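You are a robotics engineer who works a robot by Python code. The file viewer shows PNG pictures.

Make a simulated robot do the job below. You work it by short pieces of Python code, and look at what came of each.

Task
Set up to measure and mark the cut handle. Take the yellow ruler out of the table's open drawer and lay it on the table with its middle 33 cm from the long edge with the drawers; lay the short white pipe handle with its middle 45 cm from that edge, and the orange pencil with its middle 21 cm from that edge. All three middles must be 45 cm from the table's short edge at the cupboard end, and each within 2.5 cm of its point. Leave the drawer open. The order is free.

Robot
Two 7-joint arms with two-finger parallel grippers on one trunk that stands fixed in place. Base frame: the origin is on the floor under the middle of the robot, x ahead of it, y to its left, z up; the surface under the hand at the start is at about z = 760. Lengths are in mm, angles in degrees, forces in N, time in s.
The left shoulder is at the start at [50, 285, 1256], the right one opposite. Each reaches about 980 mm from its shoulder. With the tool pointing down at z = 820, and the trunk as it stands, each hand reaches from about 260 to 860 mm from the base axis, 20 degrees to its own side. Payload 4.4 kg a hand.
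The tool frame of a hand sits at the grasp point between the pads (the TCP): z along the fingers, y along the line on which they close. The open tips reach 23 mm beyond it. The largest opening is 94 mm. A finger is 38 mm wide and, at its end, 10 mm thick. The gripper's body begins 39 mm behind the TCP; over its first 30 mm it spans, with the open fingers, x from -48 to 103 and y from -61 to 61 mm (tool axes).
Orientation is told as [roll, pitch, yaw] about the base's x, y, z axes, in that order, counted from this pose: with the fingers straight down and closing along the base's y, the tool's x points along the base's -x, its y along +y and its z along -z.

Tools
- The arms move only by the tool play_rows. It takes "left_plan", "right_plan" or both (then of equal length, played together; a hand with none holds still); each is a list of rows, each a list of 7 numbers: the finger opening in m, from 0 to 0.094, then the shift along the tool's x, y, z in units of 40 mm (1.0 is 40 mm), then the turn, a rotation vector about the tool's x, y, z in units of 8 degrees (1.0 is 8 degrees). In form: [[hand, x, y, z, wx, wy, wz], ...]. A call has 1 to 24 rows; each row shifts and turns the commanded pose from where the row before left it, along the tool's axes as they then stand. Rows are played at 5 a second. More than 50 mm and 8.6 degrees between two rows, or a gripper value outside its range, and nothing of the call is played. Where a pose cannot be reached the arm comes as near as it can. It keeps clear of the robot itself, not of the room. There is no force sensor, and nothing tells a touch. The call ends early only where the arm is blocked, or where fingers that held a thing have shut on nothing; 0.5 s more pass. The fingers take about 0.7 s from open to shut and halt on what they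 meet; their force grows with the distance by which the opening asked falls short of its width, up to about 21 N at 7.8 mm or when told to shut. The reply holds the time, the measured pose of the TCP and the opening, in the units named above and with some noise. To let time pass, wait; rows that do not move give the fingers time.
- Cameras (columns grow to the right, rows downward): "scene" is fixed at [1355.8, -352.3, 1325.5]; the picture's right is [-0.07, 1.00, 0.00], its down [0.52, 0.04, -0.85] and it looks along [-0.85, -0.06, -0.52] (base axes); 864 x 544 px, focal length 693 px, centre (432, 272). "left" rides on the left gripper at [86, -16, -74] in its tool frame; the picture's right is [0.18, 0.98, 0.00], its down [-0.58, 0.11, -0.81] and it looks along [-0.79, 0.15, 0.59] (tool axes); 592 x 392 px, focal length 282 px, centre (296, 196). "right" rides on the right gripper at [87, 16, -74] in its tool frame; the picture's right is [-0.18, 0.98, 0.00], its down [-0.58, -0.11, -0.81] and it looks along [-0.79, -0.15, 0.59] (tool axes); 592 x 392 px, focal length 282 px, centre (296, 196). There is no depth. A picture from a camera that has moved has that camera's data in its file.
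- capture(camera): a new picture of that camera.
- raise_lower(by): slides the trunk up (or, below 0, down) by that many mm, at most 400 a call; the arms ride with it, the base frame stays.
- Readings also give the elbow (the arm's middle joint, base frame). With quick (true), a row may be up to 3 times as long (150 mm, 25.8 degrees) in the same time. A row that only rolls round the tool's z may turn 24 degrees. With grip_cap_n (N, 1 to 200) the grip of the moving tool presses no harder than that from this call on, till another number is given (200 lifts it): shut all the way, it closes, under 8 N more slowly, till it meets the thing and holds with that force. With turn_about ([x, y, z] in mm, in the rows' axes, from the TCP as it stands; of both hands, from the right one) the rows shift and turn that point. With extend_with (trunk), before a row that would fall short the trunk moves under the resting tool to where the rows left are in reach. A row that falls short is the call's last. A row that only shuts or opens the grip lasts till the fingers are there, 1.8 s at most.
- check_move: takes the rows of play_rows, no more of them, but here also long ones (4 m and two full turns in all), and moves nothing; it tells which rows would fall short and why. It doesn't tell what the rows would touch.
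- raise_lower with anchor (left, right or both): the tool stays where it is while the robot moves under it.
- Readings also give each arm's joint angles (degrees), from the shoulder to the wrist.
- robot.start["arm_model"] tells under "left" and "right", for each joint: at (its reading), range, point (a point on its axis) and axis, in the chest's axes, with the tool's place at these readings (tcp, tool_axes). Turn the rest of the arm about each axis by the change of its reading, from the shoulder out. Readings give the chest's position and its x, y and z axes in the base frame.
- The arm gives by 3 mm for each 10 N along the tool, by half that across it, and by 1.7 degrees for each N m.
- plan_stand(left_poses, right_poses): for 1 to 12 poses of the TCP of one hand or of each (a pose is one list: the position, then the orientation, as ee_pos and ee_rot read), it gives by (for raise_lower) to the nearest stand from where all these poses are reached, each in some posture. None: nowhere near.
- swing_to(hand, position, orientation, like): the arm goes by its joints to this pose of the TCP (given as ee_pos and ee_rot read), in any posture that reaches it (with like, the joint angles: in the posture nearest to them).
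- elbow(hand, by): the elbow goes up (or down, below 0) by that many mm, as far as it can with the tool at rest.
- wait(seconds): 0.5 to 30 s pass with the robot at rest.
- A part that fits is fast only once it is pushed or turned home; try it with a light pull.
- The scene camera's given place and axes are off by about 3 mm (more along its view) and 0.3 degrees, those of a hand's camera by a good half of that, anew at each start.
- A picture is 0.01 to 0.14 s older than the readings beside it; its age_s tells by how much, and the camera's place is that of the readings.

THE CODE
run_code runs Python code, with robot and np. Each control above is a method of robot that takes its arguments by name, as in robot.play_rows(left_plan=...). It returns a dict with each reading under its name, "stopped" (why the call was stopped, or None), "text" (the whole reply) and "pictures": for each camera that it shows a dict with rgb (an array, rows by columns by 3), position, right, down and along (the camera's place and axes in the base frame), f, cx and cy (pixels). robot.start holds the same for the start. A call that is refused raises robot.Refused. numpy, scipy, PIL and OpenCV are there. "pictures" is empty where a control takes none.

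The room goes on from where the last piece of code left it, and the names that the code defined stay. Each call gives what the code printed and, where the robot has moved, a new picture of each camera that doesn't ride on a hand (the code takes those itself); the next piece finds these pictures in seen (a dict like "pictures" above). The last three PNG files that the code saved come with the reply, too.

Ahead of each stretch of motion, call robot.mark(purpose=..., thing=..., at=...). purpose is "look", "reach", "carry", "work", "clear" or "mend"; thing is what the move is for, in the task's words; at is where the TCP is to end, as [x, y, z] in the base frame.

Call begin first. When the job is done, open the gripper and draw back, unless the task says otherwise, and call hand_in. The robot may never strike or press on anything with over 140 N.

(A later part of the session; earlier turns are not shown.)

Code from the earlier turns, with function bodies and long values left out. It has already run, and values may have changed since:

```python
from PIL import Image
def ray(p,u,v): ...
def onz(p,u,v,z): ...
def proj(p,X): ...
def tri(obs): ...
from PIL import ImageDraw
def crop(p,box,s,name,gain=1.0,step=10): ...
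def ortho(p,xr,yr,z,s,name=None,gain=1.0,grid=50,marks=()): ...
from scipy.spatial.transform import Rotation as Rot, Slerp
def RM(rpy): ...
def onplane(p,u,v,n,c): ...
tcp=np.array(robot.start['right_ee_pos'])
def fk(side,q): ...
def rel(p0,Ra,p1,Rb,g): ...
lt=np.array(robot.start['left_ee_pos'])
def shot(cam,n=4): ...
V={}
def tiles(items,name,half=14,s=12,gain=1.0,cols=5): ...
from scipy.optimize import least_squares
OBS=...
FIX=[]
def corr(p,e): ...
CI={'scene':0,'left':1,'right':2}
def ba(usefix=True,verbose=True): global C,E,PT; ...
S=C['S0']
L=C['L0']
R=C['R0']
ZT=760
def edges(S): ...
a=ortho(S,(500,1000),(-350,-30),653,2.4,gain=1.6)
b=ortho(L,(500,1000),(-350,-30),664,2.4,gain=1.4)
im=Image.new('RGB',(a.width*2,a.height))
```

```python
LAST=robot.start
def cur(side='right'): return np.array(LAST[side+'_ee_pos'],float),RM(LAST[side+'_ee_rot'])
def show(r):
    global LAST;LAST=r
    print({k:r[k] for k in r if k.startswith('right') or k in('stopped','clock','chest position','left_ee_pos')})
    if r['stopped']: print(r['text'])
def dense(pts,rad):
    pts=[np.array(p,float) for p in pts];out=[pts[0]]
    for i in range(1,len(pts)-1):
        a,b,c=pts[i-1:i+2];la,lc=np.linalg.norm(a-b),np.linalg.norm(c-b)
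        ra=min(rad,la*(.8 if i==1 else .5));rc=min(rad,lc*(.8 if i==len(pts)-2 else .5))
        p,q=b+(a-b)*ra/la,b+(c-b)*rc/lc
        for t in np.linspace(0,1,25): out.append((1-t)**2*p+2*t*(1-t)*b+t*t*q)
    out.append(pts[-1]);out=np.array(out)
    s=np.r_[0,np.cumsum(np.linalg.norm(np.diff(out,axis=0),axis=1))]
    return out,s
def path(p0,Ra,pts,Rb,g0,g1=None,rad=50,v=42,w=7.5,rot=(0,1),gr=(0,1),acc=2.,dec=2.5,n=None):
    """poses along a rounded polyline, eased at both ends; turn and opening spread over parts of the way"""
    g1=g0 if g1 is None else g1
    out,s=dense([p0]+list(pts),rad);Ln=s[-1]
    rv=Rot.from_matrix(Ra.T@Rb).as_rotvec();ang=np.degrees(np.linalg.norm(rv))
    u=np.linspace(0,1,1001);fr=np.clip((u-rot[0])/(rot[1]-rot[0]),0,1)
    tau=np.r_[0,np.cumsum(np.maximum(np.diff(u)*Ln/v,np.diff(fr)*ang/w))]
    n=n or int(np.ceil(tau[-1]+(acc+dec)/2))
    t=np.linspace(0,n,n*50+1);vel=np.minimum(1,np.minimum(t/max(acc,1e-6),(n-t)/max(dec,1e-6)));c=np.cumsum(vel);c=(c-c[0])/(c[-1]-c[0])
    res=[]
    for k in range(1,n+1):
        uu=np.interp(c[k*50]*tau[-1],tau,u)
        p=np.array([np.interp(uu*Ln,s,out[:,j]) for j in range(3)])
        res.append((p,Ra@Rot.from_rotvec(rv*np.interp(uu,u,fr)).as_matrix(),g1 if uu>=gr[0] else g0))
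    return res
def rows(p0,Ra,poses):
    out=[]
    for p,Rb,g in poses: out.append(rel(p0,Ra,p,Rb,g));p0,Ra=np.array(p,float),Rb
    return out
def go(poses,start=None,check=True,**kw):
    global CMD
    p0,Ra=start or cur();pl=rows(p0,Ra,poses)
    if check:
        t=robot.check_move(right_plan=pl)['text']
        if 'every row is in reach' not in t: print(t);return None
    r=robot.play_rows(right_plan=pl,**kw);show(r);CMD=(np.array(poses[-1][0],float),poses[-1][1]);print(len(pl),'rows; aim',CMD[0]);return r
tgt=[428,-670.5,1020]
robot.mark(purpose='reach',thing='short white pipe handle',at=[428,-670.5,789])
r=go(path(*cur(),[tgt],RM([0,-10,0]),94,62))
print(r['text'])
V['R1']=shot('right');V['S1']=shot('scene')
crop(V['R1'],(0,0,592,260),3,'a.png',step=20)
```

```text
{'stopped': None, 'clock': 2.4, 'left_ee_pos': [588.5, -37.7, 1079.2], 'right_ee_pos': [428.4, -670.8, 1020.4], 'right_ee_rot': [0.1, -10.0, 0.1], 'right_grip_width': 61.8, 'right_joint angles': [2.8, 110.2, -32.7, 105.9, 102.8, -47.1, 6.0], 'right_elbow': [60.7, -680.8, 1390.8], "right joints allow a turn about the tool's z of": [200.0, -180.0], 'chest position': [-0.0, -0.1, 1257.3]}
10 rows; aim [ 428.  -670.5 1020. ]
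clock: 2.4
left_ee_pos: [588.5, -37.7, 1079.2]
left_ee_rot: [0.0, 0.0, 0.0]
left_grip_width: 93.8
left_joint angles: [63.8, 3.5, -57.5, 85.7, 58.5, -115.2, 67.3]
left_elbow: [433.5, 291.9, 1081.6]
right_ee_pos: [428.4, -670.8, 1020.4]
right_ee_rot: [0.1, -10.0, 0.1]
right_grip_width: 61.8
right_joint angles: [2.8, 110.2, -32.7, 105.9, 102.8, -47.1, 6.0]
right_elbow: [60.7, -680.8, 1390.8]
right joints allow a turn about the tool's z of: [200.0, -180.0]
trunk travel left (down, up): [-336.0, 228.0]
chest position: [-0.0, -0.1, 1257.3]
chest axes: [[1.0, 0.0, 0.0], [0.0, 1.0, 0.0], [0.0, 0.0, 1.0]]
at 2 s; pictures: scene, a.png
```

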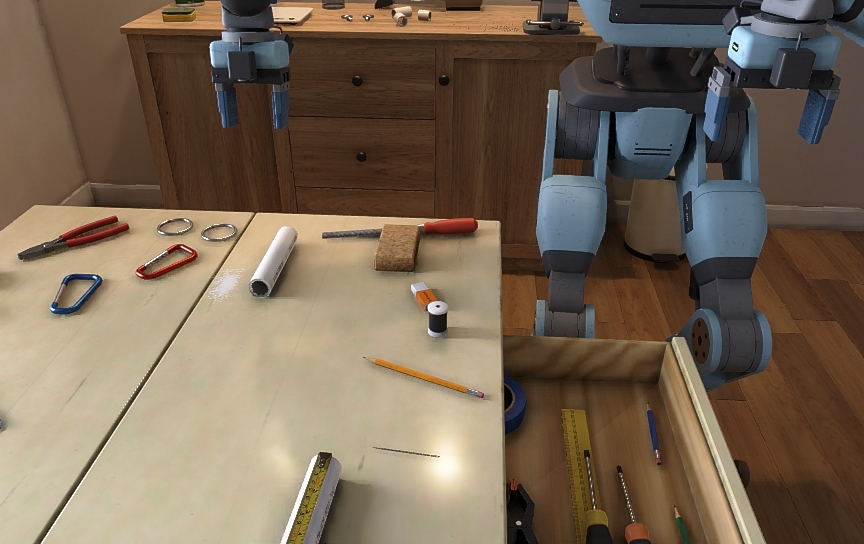

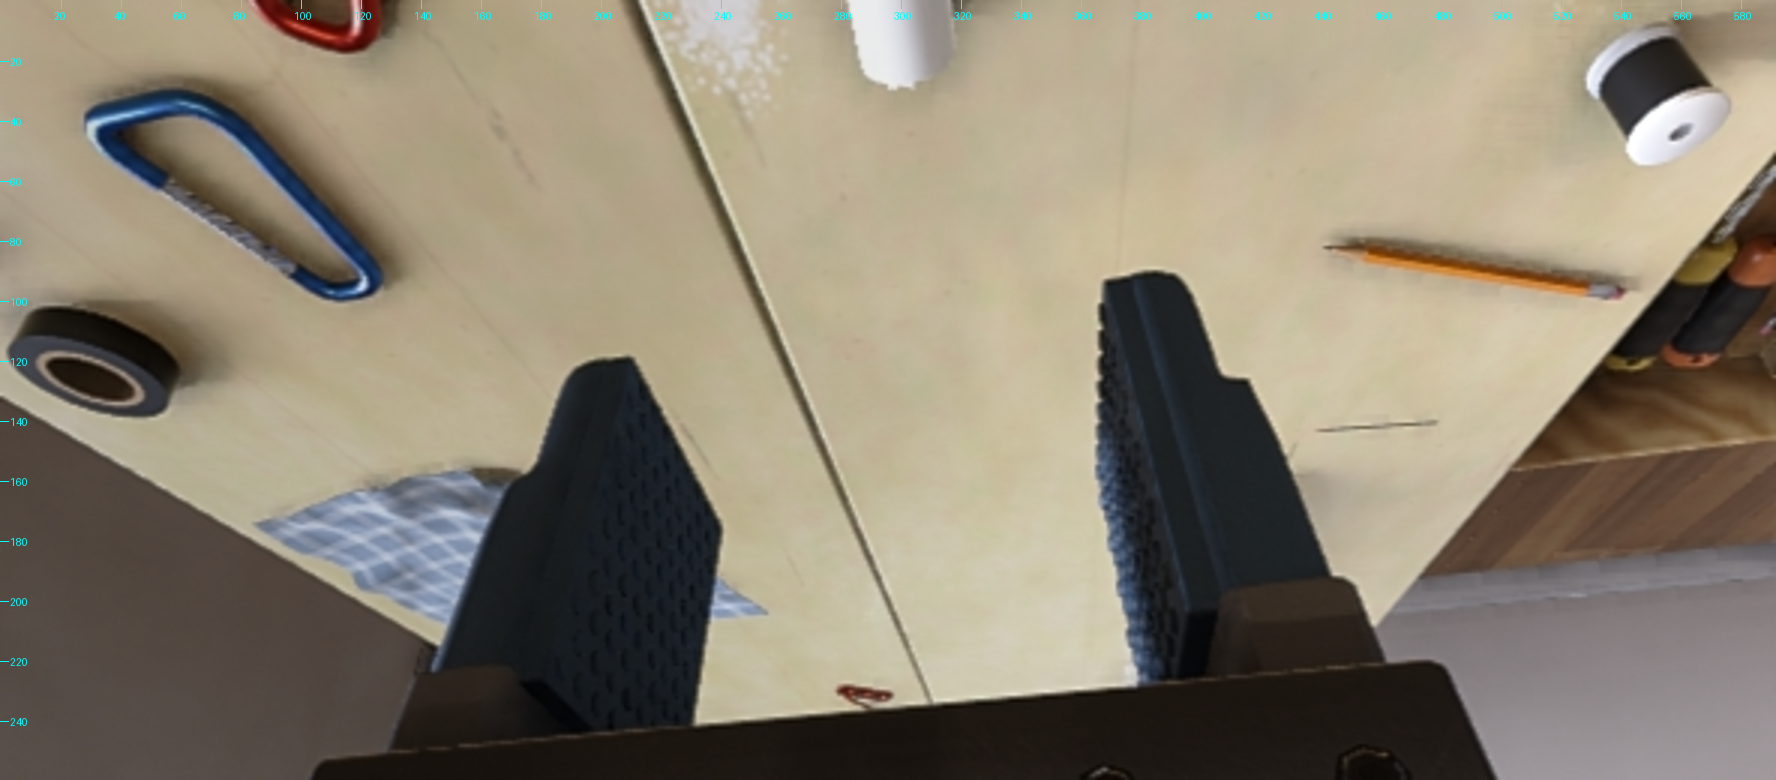

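```python
for k,uv in dict(pen_tip=(440.5,82),pen_fer=(528.5,96),spool=(559.8,43.3),needle1=(478.3,140.3),blue_a=(54.5,60.5),blue_b=(98,89.8),scuff=(165,41.5)).items():
    print(k,proj(corr(V['R1'],E[2]),PT[k])-uv);OBS[k]['R1']=uv
OBS['needle0']={'S0':(373,447.3),'R1':(438,143)}
ba()
print(onz(C['R1'],282.7,5,776),onz(C['R1'],317.5,5,776),onz(C['R1'],298,28.5,792))
edges(C['S0'])
crop(V['S1'],(330,0,470,45),8,'a.png')
```

```text
pen_tip [1.2 0.3]
pen_fer [ 0.1 -0.2]
spool [0.8 0.3]
needle1 [ 2.2 -0. ]
blue_a [ 0.1 -0.6]
blue_b [-0.1  0.2]
scuff [1.2 0.9]
cost 11.0
[[0.32, 0.05, -0.07, 0.4, 0.03, -7.99], [-0.0, -0.11, -0.02, -0.84, -0.19, 0.35], [0.1, -0.05, 0.16, 0.29, -1.28, 0.7]]
pen_fer [ 704.6 -355.4  764.2] [('S0', [0.4, -0.5]), ('L0', [0.3, 0.0]), ('R0', [-0.6, 0.1]), ('R1', [-0.5, -0.1])]
pen_tip [ 649.5 -493.9  763. ] [('S0', [-0.1, 0.1]), ('R0', [-0.2, -0.2]), ('R1', [0.2, 0.1])]
spool [ 580.2 -400.1  802.8] [('S0', [0.2, -0.1]), ('R0', [-0.1, -0.2]), ('R1', [-0.1, 0.1])]
needle1 [ 814.3 -382.3  760.4] [('S0', [-0.3, 0.4]), ('L0', [-0.3, -0.0]), ('R1', [1.0, 0.0])]
osd_tip [ 709.5 -157.3  653.6] [('S0', [-0.3, -0.1]), ('L0', [0.3, 0.1])]
green_tip [767.9 -98.6 653.1] [('S0', [-0.1, -0.0]), ('L0', [0.2, 0.1])]
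green_cone [788.1 -98.6 654.5] [('S0', [0.2, 0.0]), ('L0', [-0.3, -0.1])]
blue_fer [ 694.5 -104.3  654.6] [('S0', [0.1, 0.0]), ('L0', [-0.1, -0.0])]
clamp_piv [ 821.2 -290.1  668.5] [('S0', [-0.0, -0.0]), ('L0', [0.0, 0.0])]
ysd_blk [ 704.5 -196.9  659.9] [('S0', [0.3, 0.1]), ('L0', [-0.3, -0.1])]
osd_blk [ 724.2 -157.4  656.2] [('S0', [0.0, 0.0]), ('L0', [-0.0, -0.0])]
file_end [ 313.8 -619.3  761.4] [('S0', [-0.1, -0.0]), ('R0', [0.0, -0.0])]
er_a [ 497.5 -436.7  771.9] [('S0', [-0.1, -0.0]), ('R0', [0.1, -0.0])]
er_b [ 487.9 -418.8  771.2] [('S0', [0.1, 0.0]), ('R0', [-0.1, 0.0])]
er_c [ 531.2 -421.6  771.5] [('S0', [-0.2, -0.0]), ('R0', [0.2, -0.0])]
red_a [ 398.3 -859.6  765.8] [('S0', [-0.1, -0.1]), ('R0', [0.1, -0.1])]
red_b [ 447.2 -877.   766.1] [('S0', [-0.0, -0.0]), ('R0', [0.0, -0.0])]
blue_a [ 509.2 -975.9  765.8] [('S0', [-0.1, 0.0]), ('R0', [0.1, 0.3]), ('R1', [-0.0, -0.2])]
blue_b [ 559.8 -962.   765.6] [('S0', [0.2, 0.1]), ('R0', [0.1, 0.1]), ('R1', [-0.2, 0.1])]
scuff [ 519.1 -836.   758.2] [('S0', [0.0, 0.0]), ('R0', [-0.4, -0.4]), ('R1', [0.2, 0.2])]
needle0 [ 805.9 -457.3  760. ] [('S0', [-0.1, 0.0]), ('R1', [0.2, -0.0])]
fix S0 [ 0.4 -0.1]
fix S0 [-0.4 -0.2]
fix S0 [0.6 0.4]
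fix S0 [-0.8  0.5]
[ 496.6 -688.   776. ] [ 503.7 -653.4  776. ] [ 513.5 -675.9  792. ]
short edge [ -1.4 229.5] [[  230.9 -1167.2   759. ]
 [  231.   -933.9   759. ]
 [  230.9  -705.7   759. ]
 [  230.6  -537.8   759. ]
 [  230.5  -323.5   759. ]]
long edge [ 268.  -308.9  759. ] [ 493.3 -309.7  759. ] [ 916.9 -311.   759. ]
at 2 s; pictures: a.png
```

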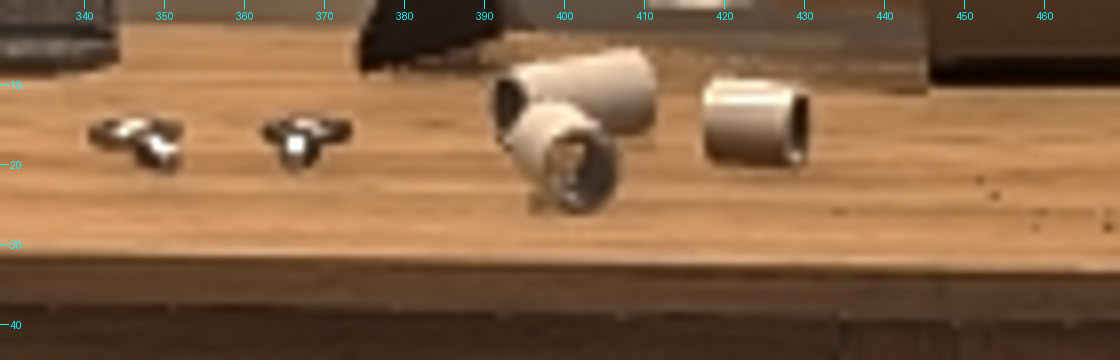

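```python
r=robot.raise_lower(by=-210);show(r)
V['R2']=shot('right');V['L2']=shot('left');V['S2']=shot('scene')
crop(V['R2'],(0,0,592,260),3,'a.png',step=20);crop(V['L2'],(0,0,400,260),4,'b.png',1.2,step=20)
```

```text
{'stopped': None, 'clock': 5.6, 'left_ee_pos': [588.5, -37.9, 869.9], 'right_ee_pos': [427.2, -670.9, 810.6], 'right_ee_rot': [0.1, -10.0, 0.1], 'right_grip_width': 61.8, 'right_joint angles': [2.3, 110.5, -32.5, 106.0, 103.0, -46.7, 6.1], 'right_elbow': [58.2, -682.0, 1185.3], 'chest position': [-0.1, 0.2, 1047.8]}
at 6 s; pictures: scene, a.png, b.png
```

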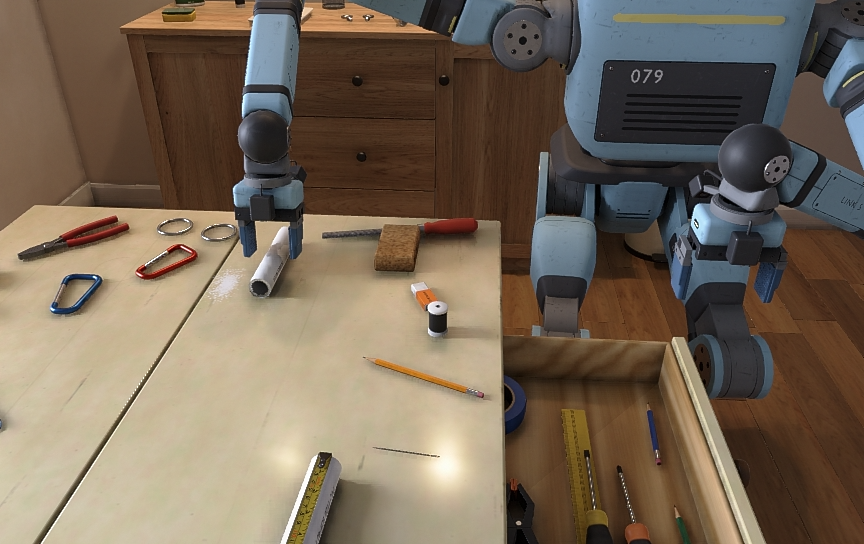

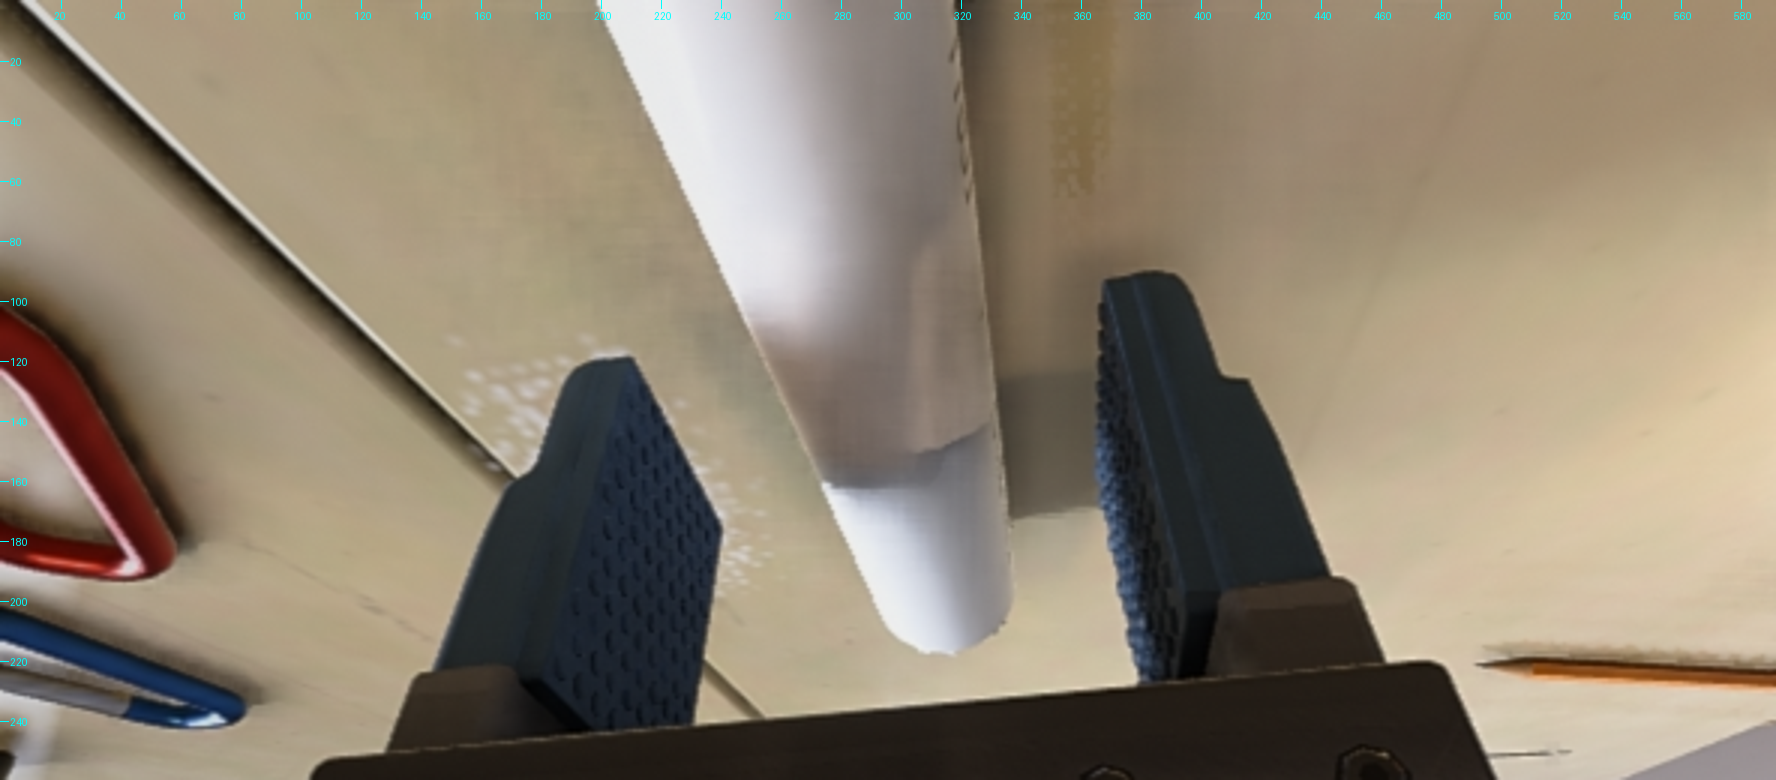

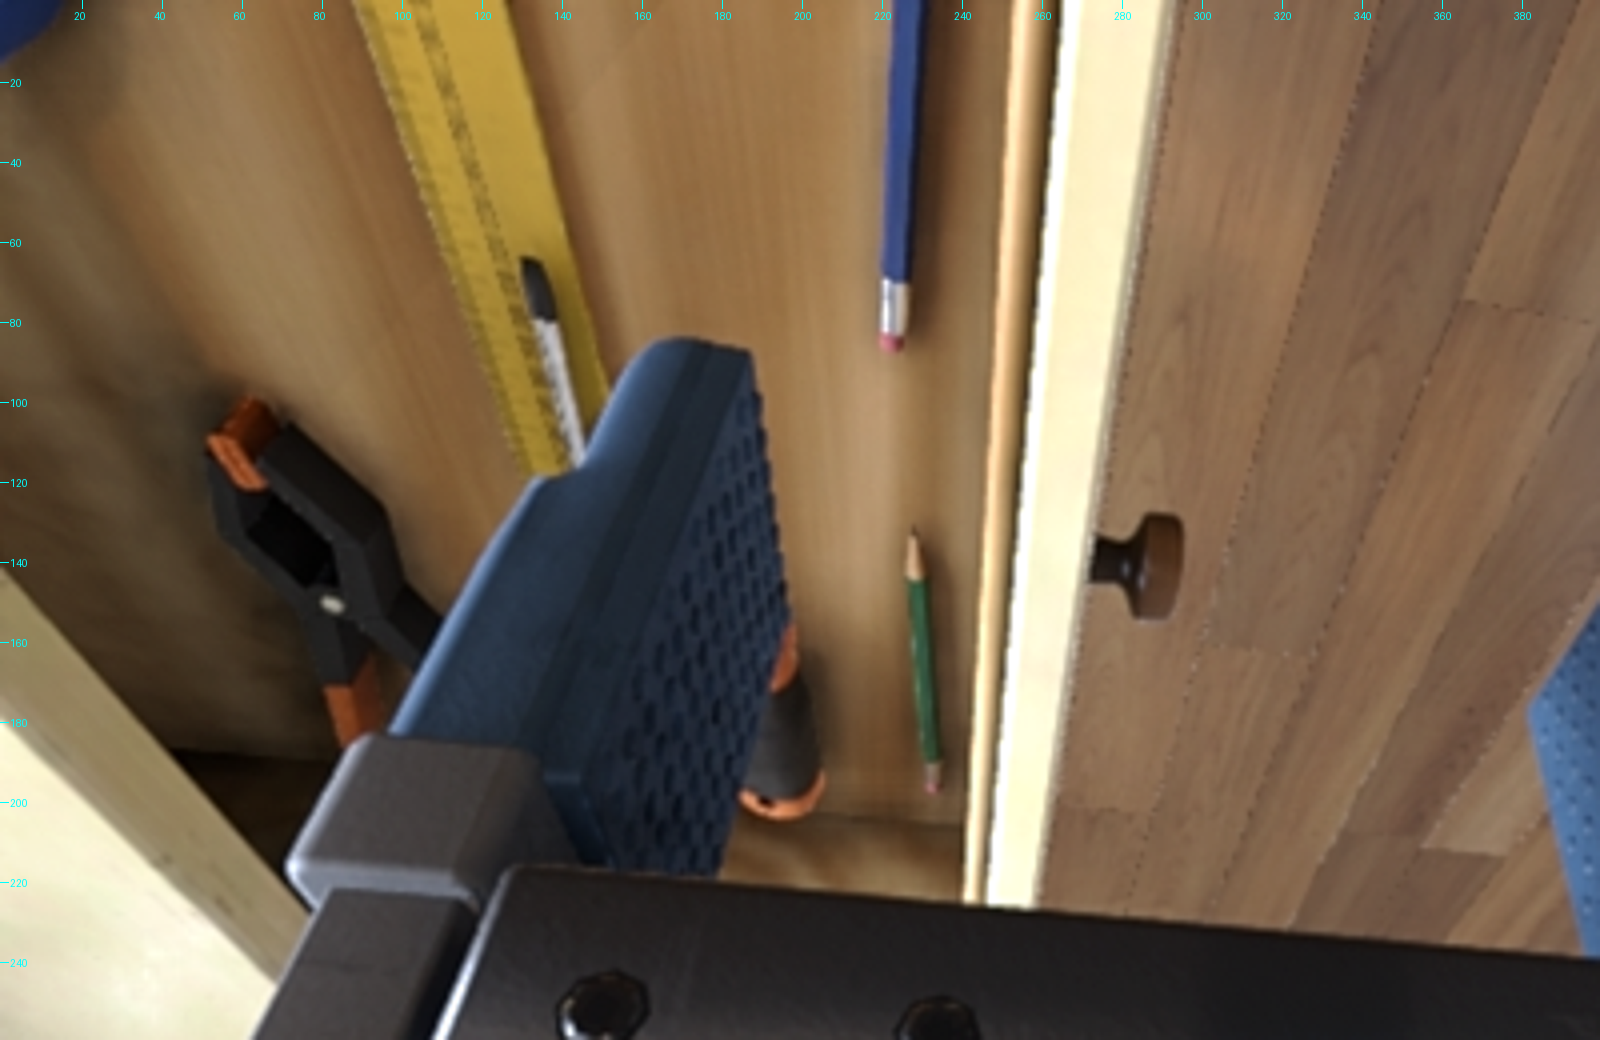

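```python
for k,uv in dict(pen_tip=(491.5,220.8),blue_b=(42,235.3),scuff=(122,201.3)).items(): OBS[k]['R2']=uv
for k,uv in dict(green_tip=(227.5,130.8),green_cone=(228.5,144),blue_fer=(222.4,83),clamp_piv=(82.5,150.4),ysd_blk=(135.7,79)).items(): OBS[k]['L2']=uv
ba()
c=C['R2'];print(onz(c,199,0,776),onz(c,317.5,0,776),onz(c,292,203,776),onz(c,337,195,776),onz(c,313,217.5,792))
Rp=RM([0,-10,0]);gp=[427,-670.6,789]
ps=path(*cur(),[gp],Rp,62,acc=1,dec=1.5)+[(gp,Rp,0)]
r=go(ps)
V['R3']=shot('right',1);crop(V['R3'],(0,0,592,260),2,'a.png',step=20)
```

```text
cost 26.3
[[0.31, 0.13, -0.03, -1.35, 0.44, -9.69], [0.12, 0.09, 0.31, -1.91, -0.19, -2.81], [0.41, -0.21, -0.02, 0.63, -1.66, 0.69]]
pen_fer [ 702.1 -356.4  761.1] [('S0', [0.0, -0.6]), ('L0', [0.4, 0.1]), ('R0', [-0.7, 0.1]), ('R1', [-0.2, -0.3])]
pen_tip [ 647.3 -494.8  760.5] [('S0', [0.2, 0.1]), ('R0', [-0.4, -0.1]), ('R1', [0.3, 0.0]), ('R2', [-0.2, 0.1])]
spool [ 578.4 -400.8  800.6] [('S0', [0.0, 0.1]), ('R0', [-0.2, -0.0]), ('R1', [0.1, 0.1])]
needle1 [ 812.2 -383.3  756.9] [('S0', [-0.3, 0.4]), ('L0', [-0.2, -0.1]), ('R1', [1.2, 0.1])]
osd_tip [ 707.3 -156.6  649.6] [('S0', [-0.3, -0.1]), ('L0', [0.4, 0.1])]
green_tip [765.6 -97.6 648.4] [('S0', [-0.4, 0.1]), ('L0', [0.2, -0.5]), ('L2', [0.2, 0.6])]
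green_cone [786.6 -97.2 650.6] [('S0', [0.6, 0.1]), ('L0', [-0.1, -0.2]), ('L2', [-0.5, -0.1])]
blue_fer [ 692.4 -102.9  650.7] [('S0', [0.3, 0.0]), ('L0', [0.2, 0.1]), ('L2', [-0.3, -0.1])]
clamp_piv [ 819.5 -290.3  664.5] [('S0', [0.0, 0.0]), ('L0', [0.1, 0.1]), ('L2', [-0.1, -0.1])]
ysd_blk [ 701.8 -196.1  655.3] [('S0', [0.5, 0.3]), ('L0', [0.1, -0.5]), ('L2', [-0.5, 0.3])]
osd_blk [ 722.1 -156.8  652.3] [('S0', [-0.1, -0.0]), ('L0', [0.1, 0.0])]
file_end [ 312.  -620.2  760.4] [('S0', [-0.2, -0.1]), ('R0', [0.1, -0.1])]
er_a [ 495.5 -437.3  770. ] [('S0', [-0.1, -0.0]), ('R0', [0.1, -0.0])]
er_b [ 485.9 -419.3  769.3] [('S0', [0.0, 0.0]), ('R0', [-0.0, 0.0])]
er_c [ 529.1 -422.2  769.4] [('S0', [-0.2, -0.0]), ('R0', [0.2, -0.0])]
red_a [ 396.7 -861.2  764.9] [('S0', [-0.2, -0.2]), ('R0', [0.1, -0.1])]
red_b [ 445.6 -878.6  765. ] [('S0', [-0.0, -0.1]), ('R0', [0.0, -0.0])]
blue_a [ 507.6 -977.8  764.5] [('S0', [0.1, 0.1]), ('R0', [0.1, 0.2]), ('R1', [-0.1, -0.1])]
blue_b [ 558.2 -964.1  763.9] [('S0', [0.3, 0.4]), ('R0', [-0.0, -0.1]), ('R1', [-0.6, 0.1]), ('R2', [0.2, 0.2])]
scuff [ 517.1 -837.8  757.4] [('S0', [0.0, -0.4]), ('R0', [-0.9, -0.2]), ('R1', [-0.5, 0.6]), ('R2', [0.8, -0.4])]
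needle0 [ 803.7 -458.6  756.6] [('S0', [-0.0, 0.0]), ('R1', [0.0, -0.0])]
fix S0 [ 0.5 -0.2]
fix S0 [-0.4 -0.3]
fix S0 [0.3 0.1]
fix S0 [-1.4  0.2]
[ 371.5 -689.1  776. ] [ 378.5 -654.3  776. ] [ 517.9 -689.6  776. ] [ 512.5 -655.4  776. ] [ 511.6 -673.7  792. ]
{'stopped': None, 'clock': 7.1, 'left_ee_pos': [588.2, -37.9, 869.6], 'right_ee_pos': [425.7, -669.4, 788.8], 'right_ee_rot': [0.1, -10.0, 0.0], 'right_grip_width': 33.1, 'right_joint angles': [0.7, 108.4, -32.4, 105.6, 100.3, -45.6, 7.4], 'right_elbow': [66.4, -688.3, 1168.2], "right joints allow a turn about the tool's z of": [200.0, -180.0], 'chest position': [-0.1, 0.2, 1047.8]}
3 rows; aim [ 427.  -670.6  789. ]
at 7 s; pictures: scene, a.png
```

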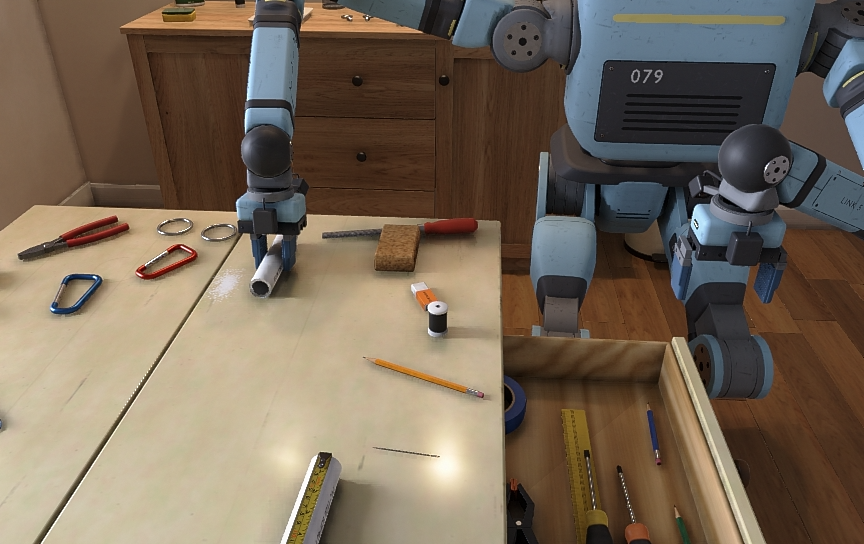

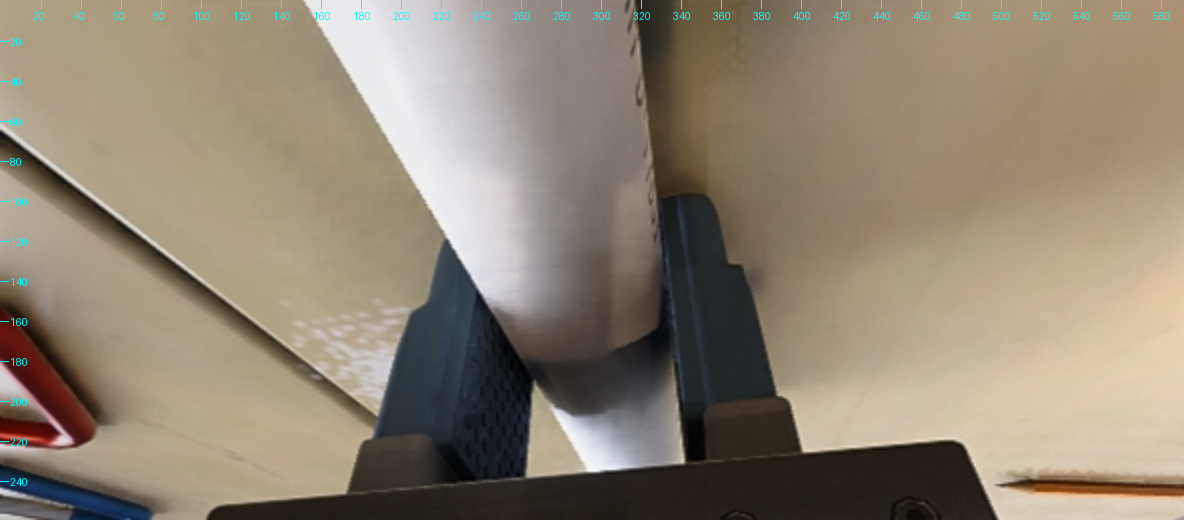

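```python
p0,Ra=cur();tp=[677,-762,789]
robot.mark(purpose='carry',thing='short white pipe handle',at=tp)
ps=path(p0,Ra,[p0+[0,0,45],[tp[0],tp[1],834],tp],Rp,0,rad=60,v=40,dec=4)
r=go(ps)
V['R4']=shot('right',2);V['S4']=shot('scene',2);crop(V['R4'],(0,0,592,260),2,'a.png',step=20);crop(V['S4'],(70,290,230,450),6,'b.png')
```

```text
{'stopped': None, 'clock': 10.7, 'left_ee_pos': [588.3, -38.2, 869.6], 'right_ee_pos': [678.6, -762.8, 787.8], 'right_ee_rot': [0.1, -10.0, 0.1], 'right_grip_width': 33.1, 'right_joint angles': [57.0, 52.2, -31.3, 44.3, 57.4, -86.6, -20.1], 'right_elbow': [282.2, -612.8, 915.0], "right joints allow a turn about the tool's z of": [200.0, -150.0], 'chest position': [-0.1, 0.2, 1047.7]}
12 rows; aim [ 677. -762.  789.]
at 11 s; pictures: scene, a.png, b.png
```

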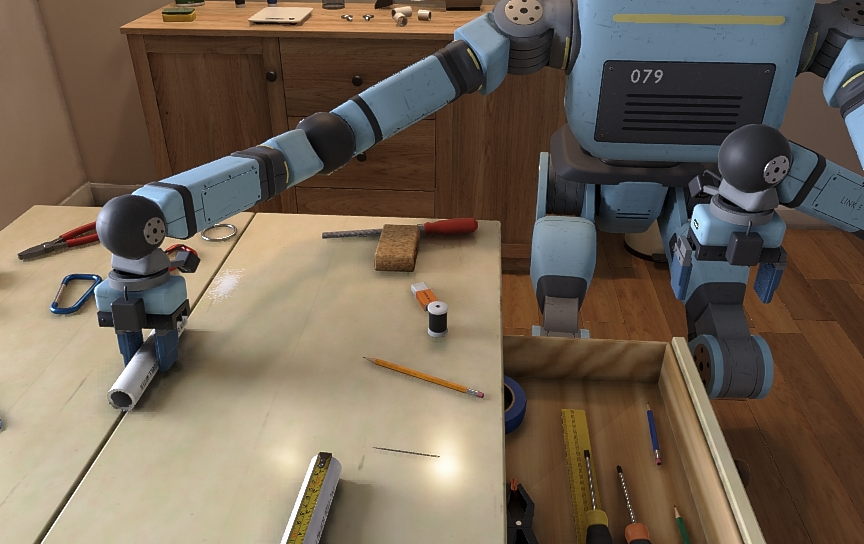

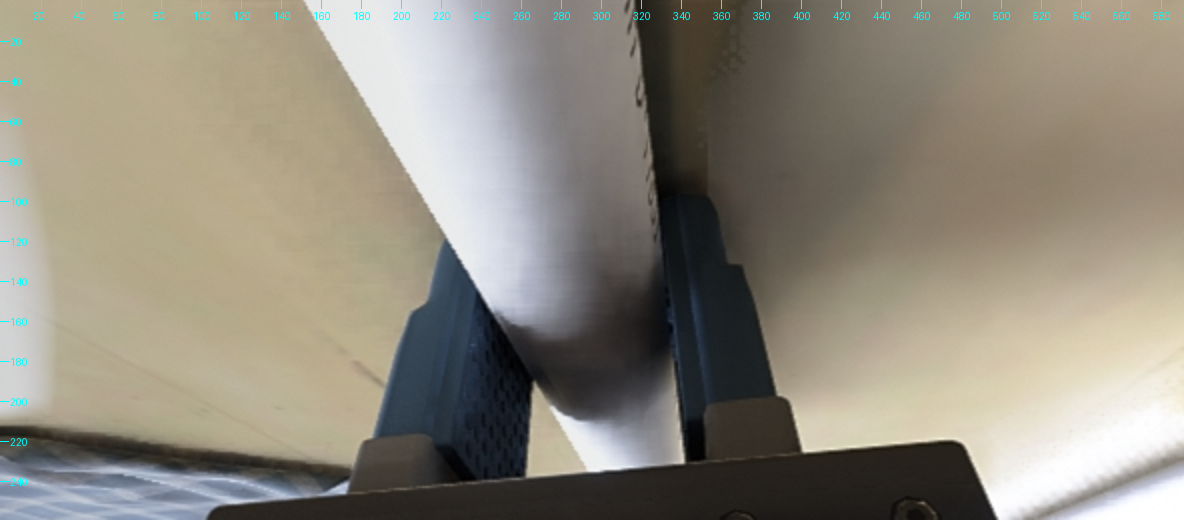

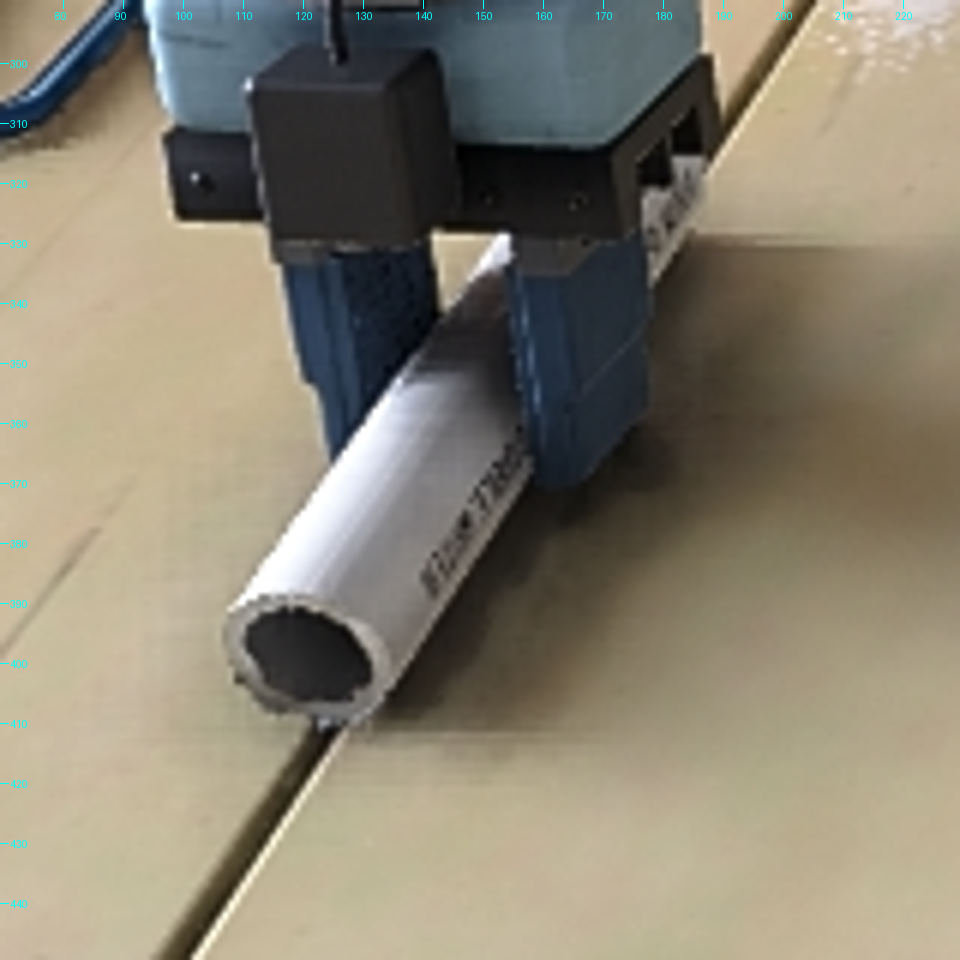

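```python
def jac(q):
    p,Rm,o=fk('right',q);J=np.zeros((6,7))
    for i in range(7):
        q2=np.array(q,float);q2[i]+=.01;p2,R2,_=fk('right',q2)
        J[:3,i]=(p2-p)/.01;J[3:,i]=np.degrees(Rot.from_matrix(R2@Rm.T).as_rotvec())/.01
    return p,Rm,J
def sim(q,poses,cz,W=np.ones(7)):
    q=np.array(q,float);out=[]
    for p,Rb,*_ in poses:
        for it in range(8):
            pc,Rc,J=jac(q);e=np.r_[np.array(p)-[0,0,cz]-pc,np.degrees(Rot.from_matrix(Rb@Rc.T).as_rotvec())]
            q=q+W*(np.linalg.pinv(J*W)@e)*(.4 if it<5 else 1)
        out.append((q.copy(),fk('right',q)[2][3]+[0,0,cz]))
    return out
o=sim([0.7,108.4,-32.4,105.6,100.3,-45.6,7.4],ps,1047.8);print('pred',o[-1],'obs',LAST['right_joint angles'],LAST['right_elbow'])
o=sim(robot.start['right_joint angles'],path(tcp,RM([0,0,0]),[[428,-670.5,1020]],Rp,0),1257.3);print('pred',o[-1],'obs [2.8, 110.2, -32.7, 105.9, 102.8, -47.1, 6.0] [60.7, -680.8, 1390.8]')
p0,Ra=cur();Rpen=RM([0,0,68.5])
ps2=path(p0,Ra,[p0+[0,0,70],[679,-415,860],[679,-415,825]],Rpen,50,rad=50,rot=(.12,.95))
for q,e in sim(LAST['right_joint angles'],ps2,1047.8): print(q,e)
print(robot.check_move(right_plan=rows(p0,Ra,ps2)))
```

```text
pred (array([-75.9, 126.8,  33.4,  45.3, 134.8, -57.4, -22.9]), array([ 306.6, -614.7, 1095.2])) obs [57.0, 52.2, -31.3, 44.3, 57.4, -86.6, -20.1] [282.2, -612.8, 915.0]
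pred (array([  2.3, 110.3, -32.3, 105.9, 102.9, -47. ,   6.1]), array([  61.5, -682.7, 1393.4])) obs [2.8, 110.2, -32.7, 105.9, 102.8, -47.1, 6.0] [60.7, -680.8, 1390.8]
[ 57.5  52.6 -31.3  45.   57.5 -87.6 -19.9] [ 281.5 -612.1  920.4]
[ 59.3  53.3 -31.3  46.7  57.3 -90.4 -19. ] [ 281.7 -615.5  929.9]
[ 59.7  54.1 -31.6  51.7  58.2 -94.2 -20.1] [ 278.8 -618.9  934. ]
[ 58.2  54.3 -32.   57.6  59.7 -96.5 -21.8] [ 274.6 -619.8  928.3]
[ 56.9  54.1 -32.7  62.7  60.9 -98.2 -23.8] [ 273.  -618.7  922.5]
[ 56.2  53.5 -33.7  67.   61.8 -99.9 -26. ] [ 274.3 -616.   917.6]
[  55.9   52.6  -34.9   70.8   62.4 -101.5  -28.4] [ 278.2 -611.6  913.4]
[  56.1   51.4  -36.2   74.    62.9 -103.1  -30.9] [ 284.3 -605.7  909.6]
[  56.5   49.8  -37.7   76.7   63.2 -104.7  -33.6] [ 292.3 -598.1  906.2]
[  57.1   48.1  -39.3   79.    63.4 -106.2  -36.4] [ 302.1 -588.9  903.2]
[  57.9   46.   -41.1   80.9   63.5 -107.6  -39.3] [ 313.2 -578.   900.6]
[  58.2   44.   -43.    82.1   63.3 -108.1  -42.4] [ 322.6 -566.7  895.8]
[  57.    43.3  -43.9   82.1   62.6 -106.7  -43.4] [ 322.4 -562.7  888.2]
[  56.4   43.2  -44.1   82.    62.4 -106.   -43.5] [ 320.9 -562.6  885.4]
{'stopped': None, 'text': 'every row is in reach', 'every row is in reach': '', 'pictures': {}}
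at 11 s; pictures: scene
```

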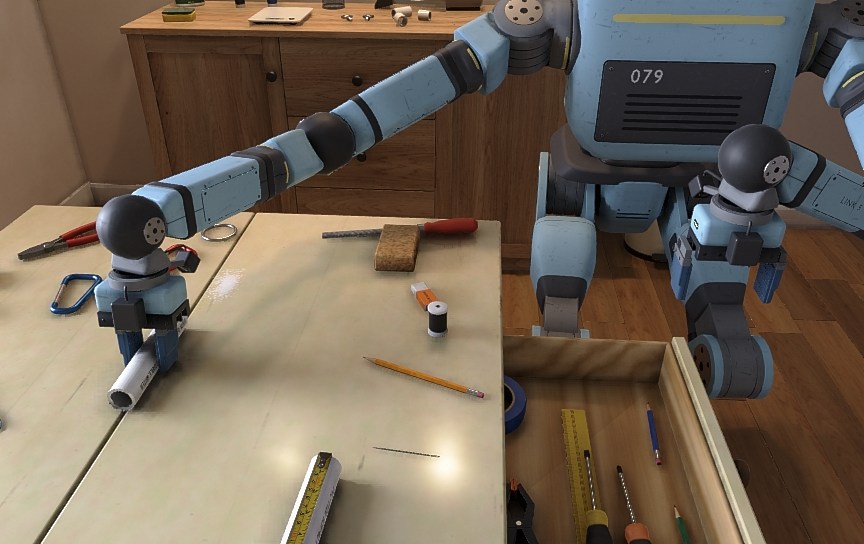

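```python
p0,Ra=cur()
robot.mark(purpose='clear',thing='short white pipe handle',at=p0.tolist())
r=go([(p0,Ra,54)],check=False)
robot.mark(purpose='reach',thing='orange pencil',at=[679,-415,782])
r=robot.elbow(hand='right',by=100);show(r)
p0,Ra=cur()
ps2=path(p0,Ra,[p0+[0,0,70],[679,-415,850],[679,-415,815]],Rpen,54,34,rad=45,rot=(.12,.93),gr=(.3,1))
for q,e in sim(LAST['right_joint angles'],ps2,1047.8)[::3]: print(q,e)
if LAST['right_elbow'][2]>980:
    r=go(ps2)
    V['R5']=shot('right');V['S5']=shot('scene');crop(V['R5'],(0,0,592,260),3,'a.png',step=20)
```

```text
{'stopped': None, 'clock': 11.2, 'left_ee_pos': [588.2, -38.2, 869.6], 'right_ee_pos': [678.7, -762.8, 787.8], 'right_ee_rot': [0.1, -10.0, 0.1], 'right_grip_width': 54.1, 'right_joint angles': [57.0, 52.2, -31.3, 44.3, 57.4, -86.6, -20.1], 'right_elbow': [282.2, -612.8, 915.0], "right joints allow a turn about the tool's z of": [200.0, -150.0], 'chest position': [-0.1, 0.2, 1047.7]}
1 rows; aim [ 678.6 -762.8  787.8]
{'stopped': None, 'clock': 13.3, 'left_ee_pos': [588.4, -38.2, 869.4], 'right_ee_pos': [678.7, -762.8, 787.4], 'right_ee_rot': [0.0, -9.9, 0.0], 'right_grip_width': 54.1, 'right_joint angles': [82.6, 59.7, -94.3, 44.4, 97.8, -70.1, -16.3], 'right_elbow': [275.8, -637.0, 1016.7], 'chest position': [-0.0, 0.1, 1047.7]}
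[ 83.5  60.  -94.3  44.9  97.6 -71.1 -16. ] [ 275.4 -638.9 1020.4]
[ 89.7  62.7 -94.7  57.5  94.2 -77.6 -17.8] [ 260.2 -649.2 1045.1]
[ 90.5  61.6 -95.5  70.6  92.6 -80.  -24.5] [ 267.6 -644.8 1047.6]
[ 90.9  56.8 -96.2  78.8  91.8 -82.6 -32.6] [ 296.6 -625.6 1049.6]
[ 89.1  51.2 -97.4  82.   90.6 -81.9 -37.8] [ 328.4 -600.1 1040.8]
{'stopped': None, 'clock': 16.4, 'left_ee_pos': [588.3, -38.0, 869.7], 'right_ee_pos': [677.8, -413.5, 814.0], 'right_ee_rot': [-0.2, 0.1, 68.4], 'right_grip_width': 34.0, 'right_joint angles': [88.8, 51.2, -97.9, 82.1, 90.2, -81.0, -37.5], 'right_elbow': [327.9, -598.2, 1040.0], "right joints allow a turn about the tool's z of": [210.0, -130.0], 'chest position': [1.1, 0.2, 1046.1]}
14 rows; aim [ 679. -415.  815.]
at 16 s; pictures: scene, a.png
```

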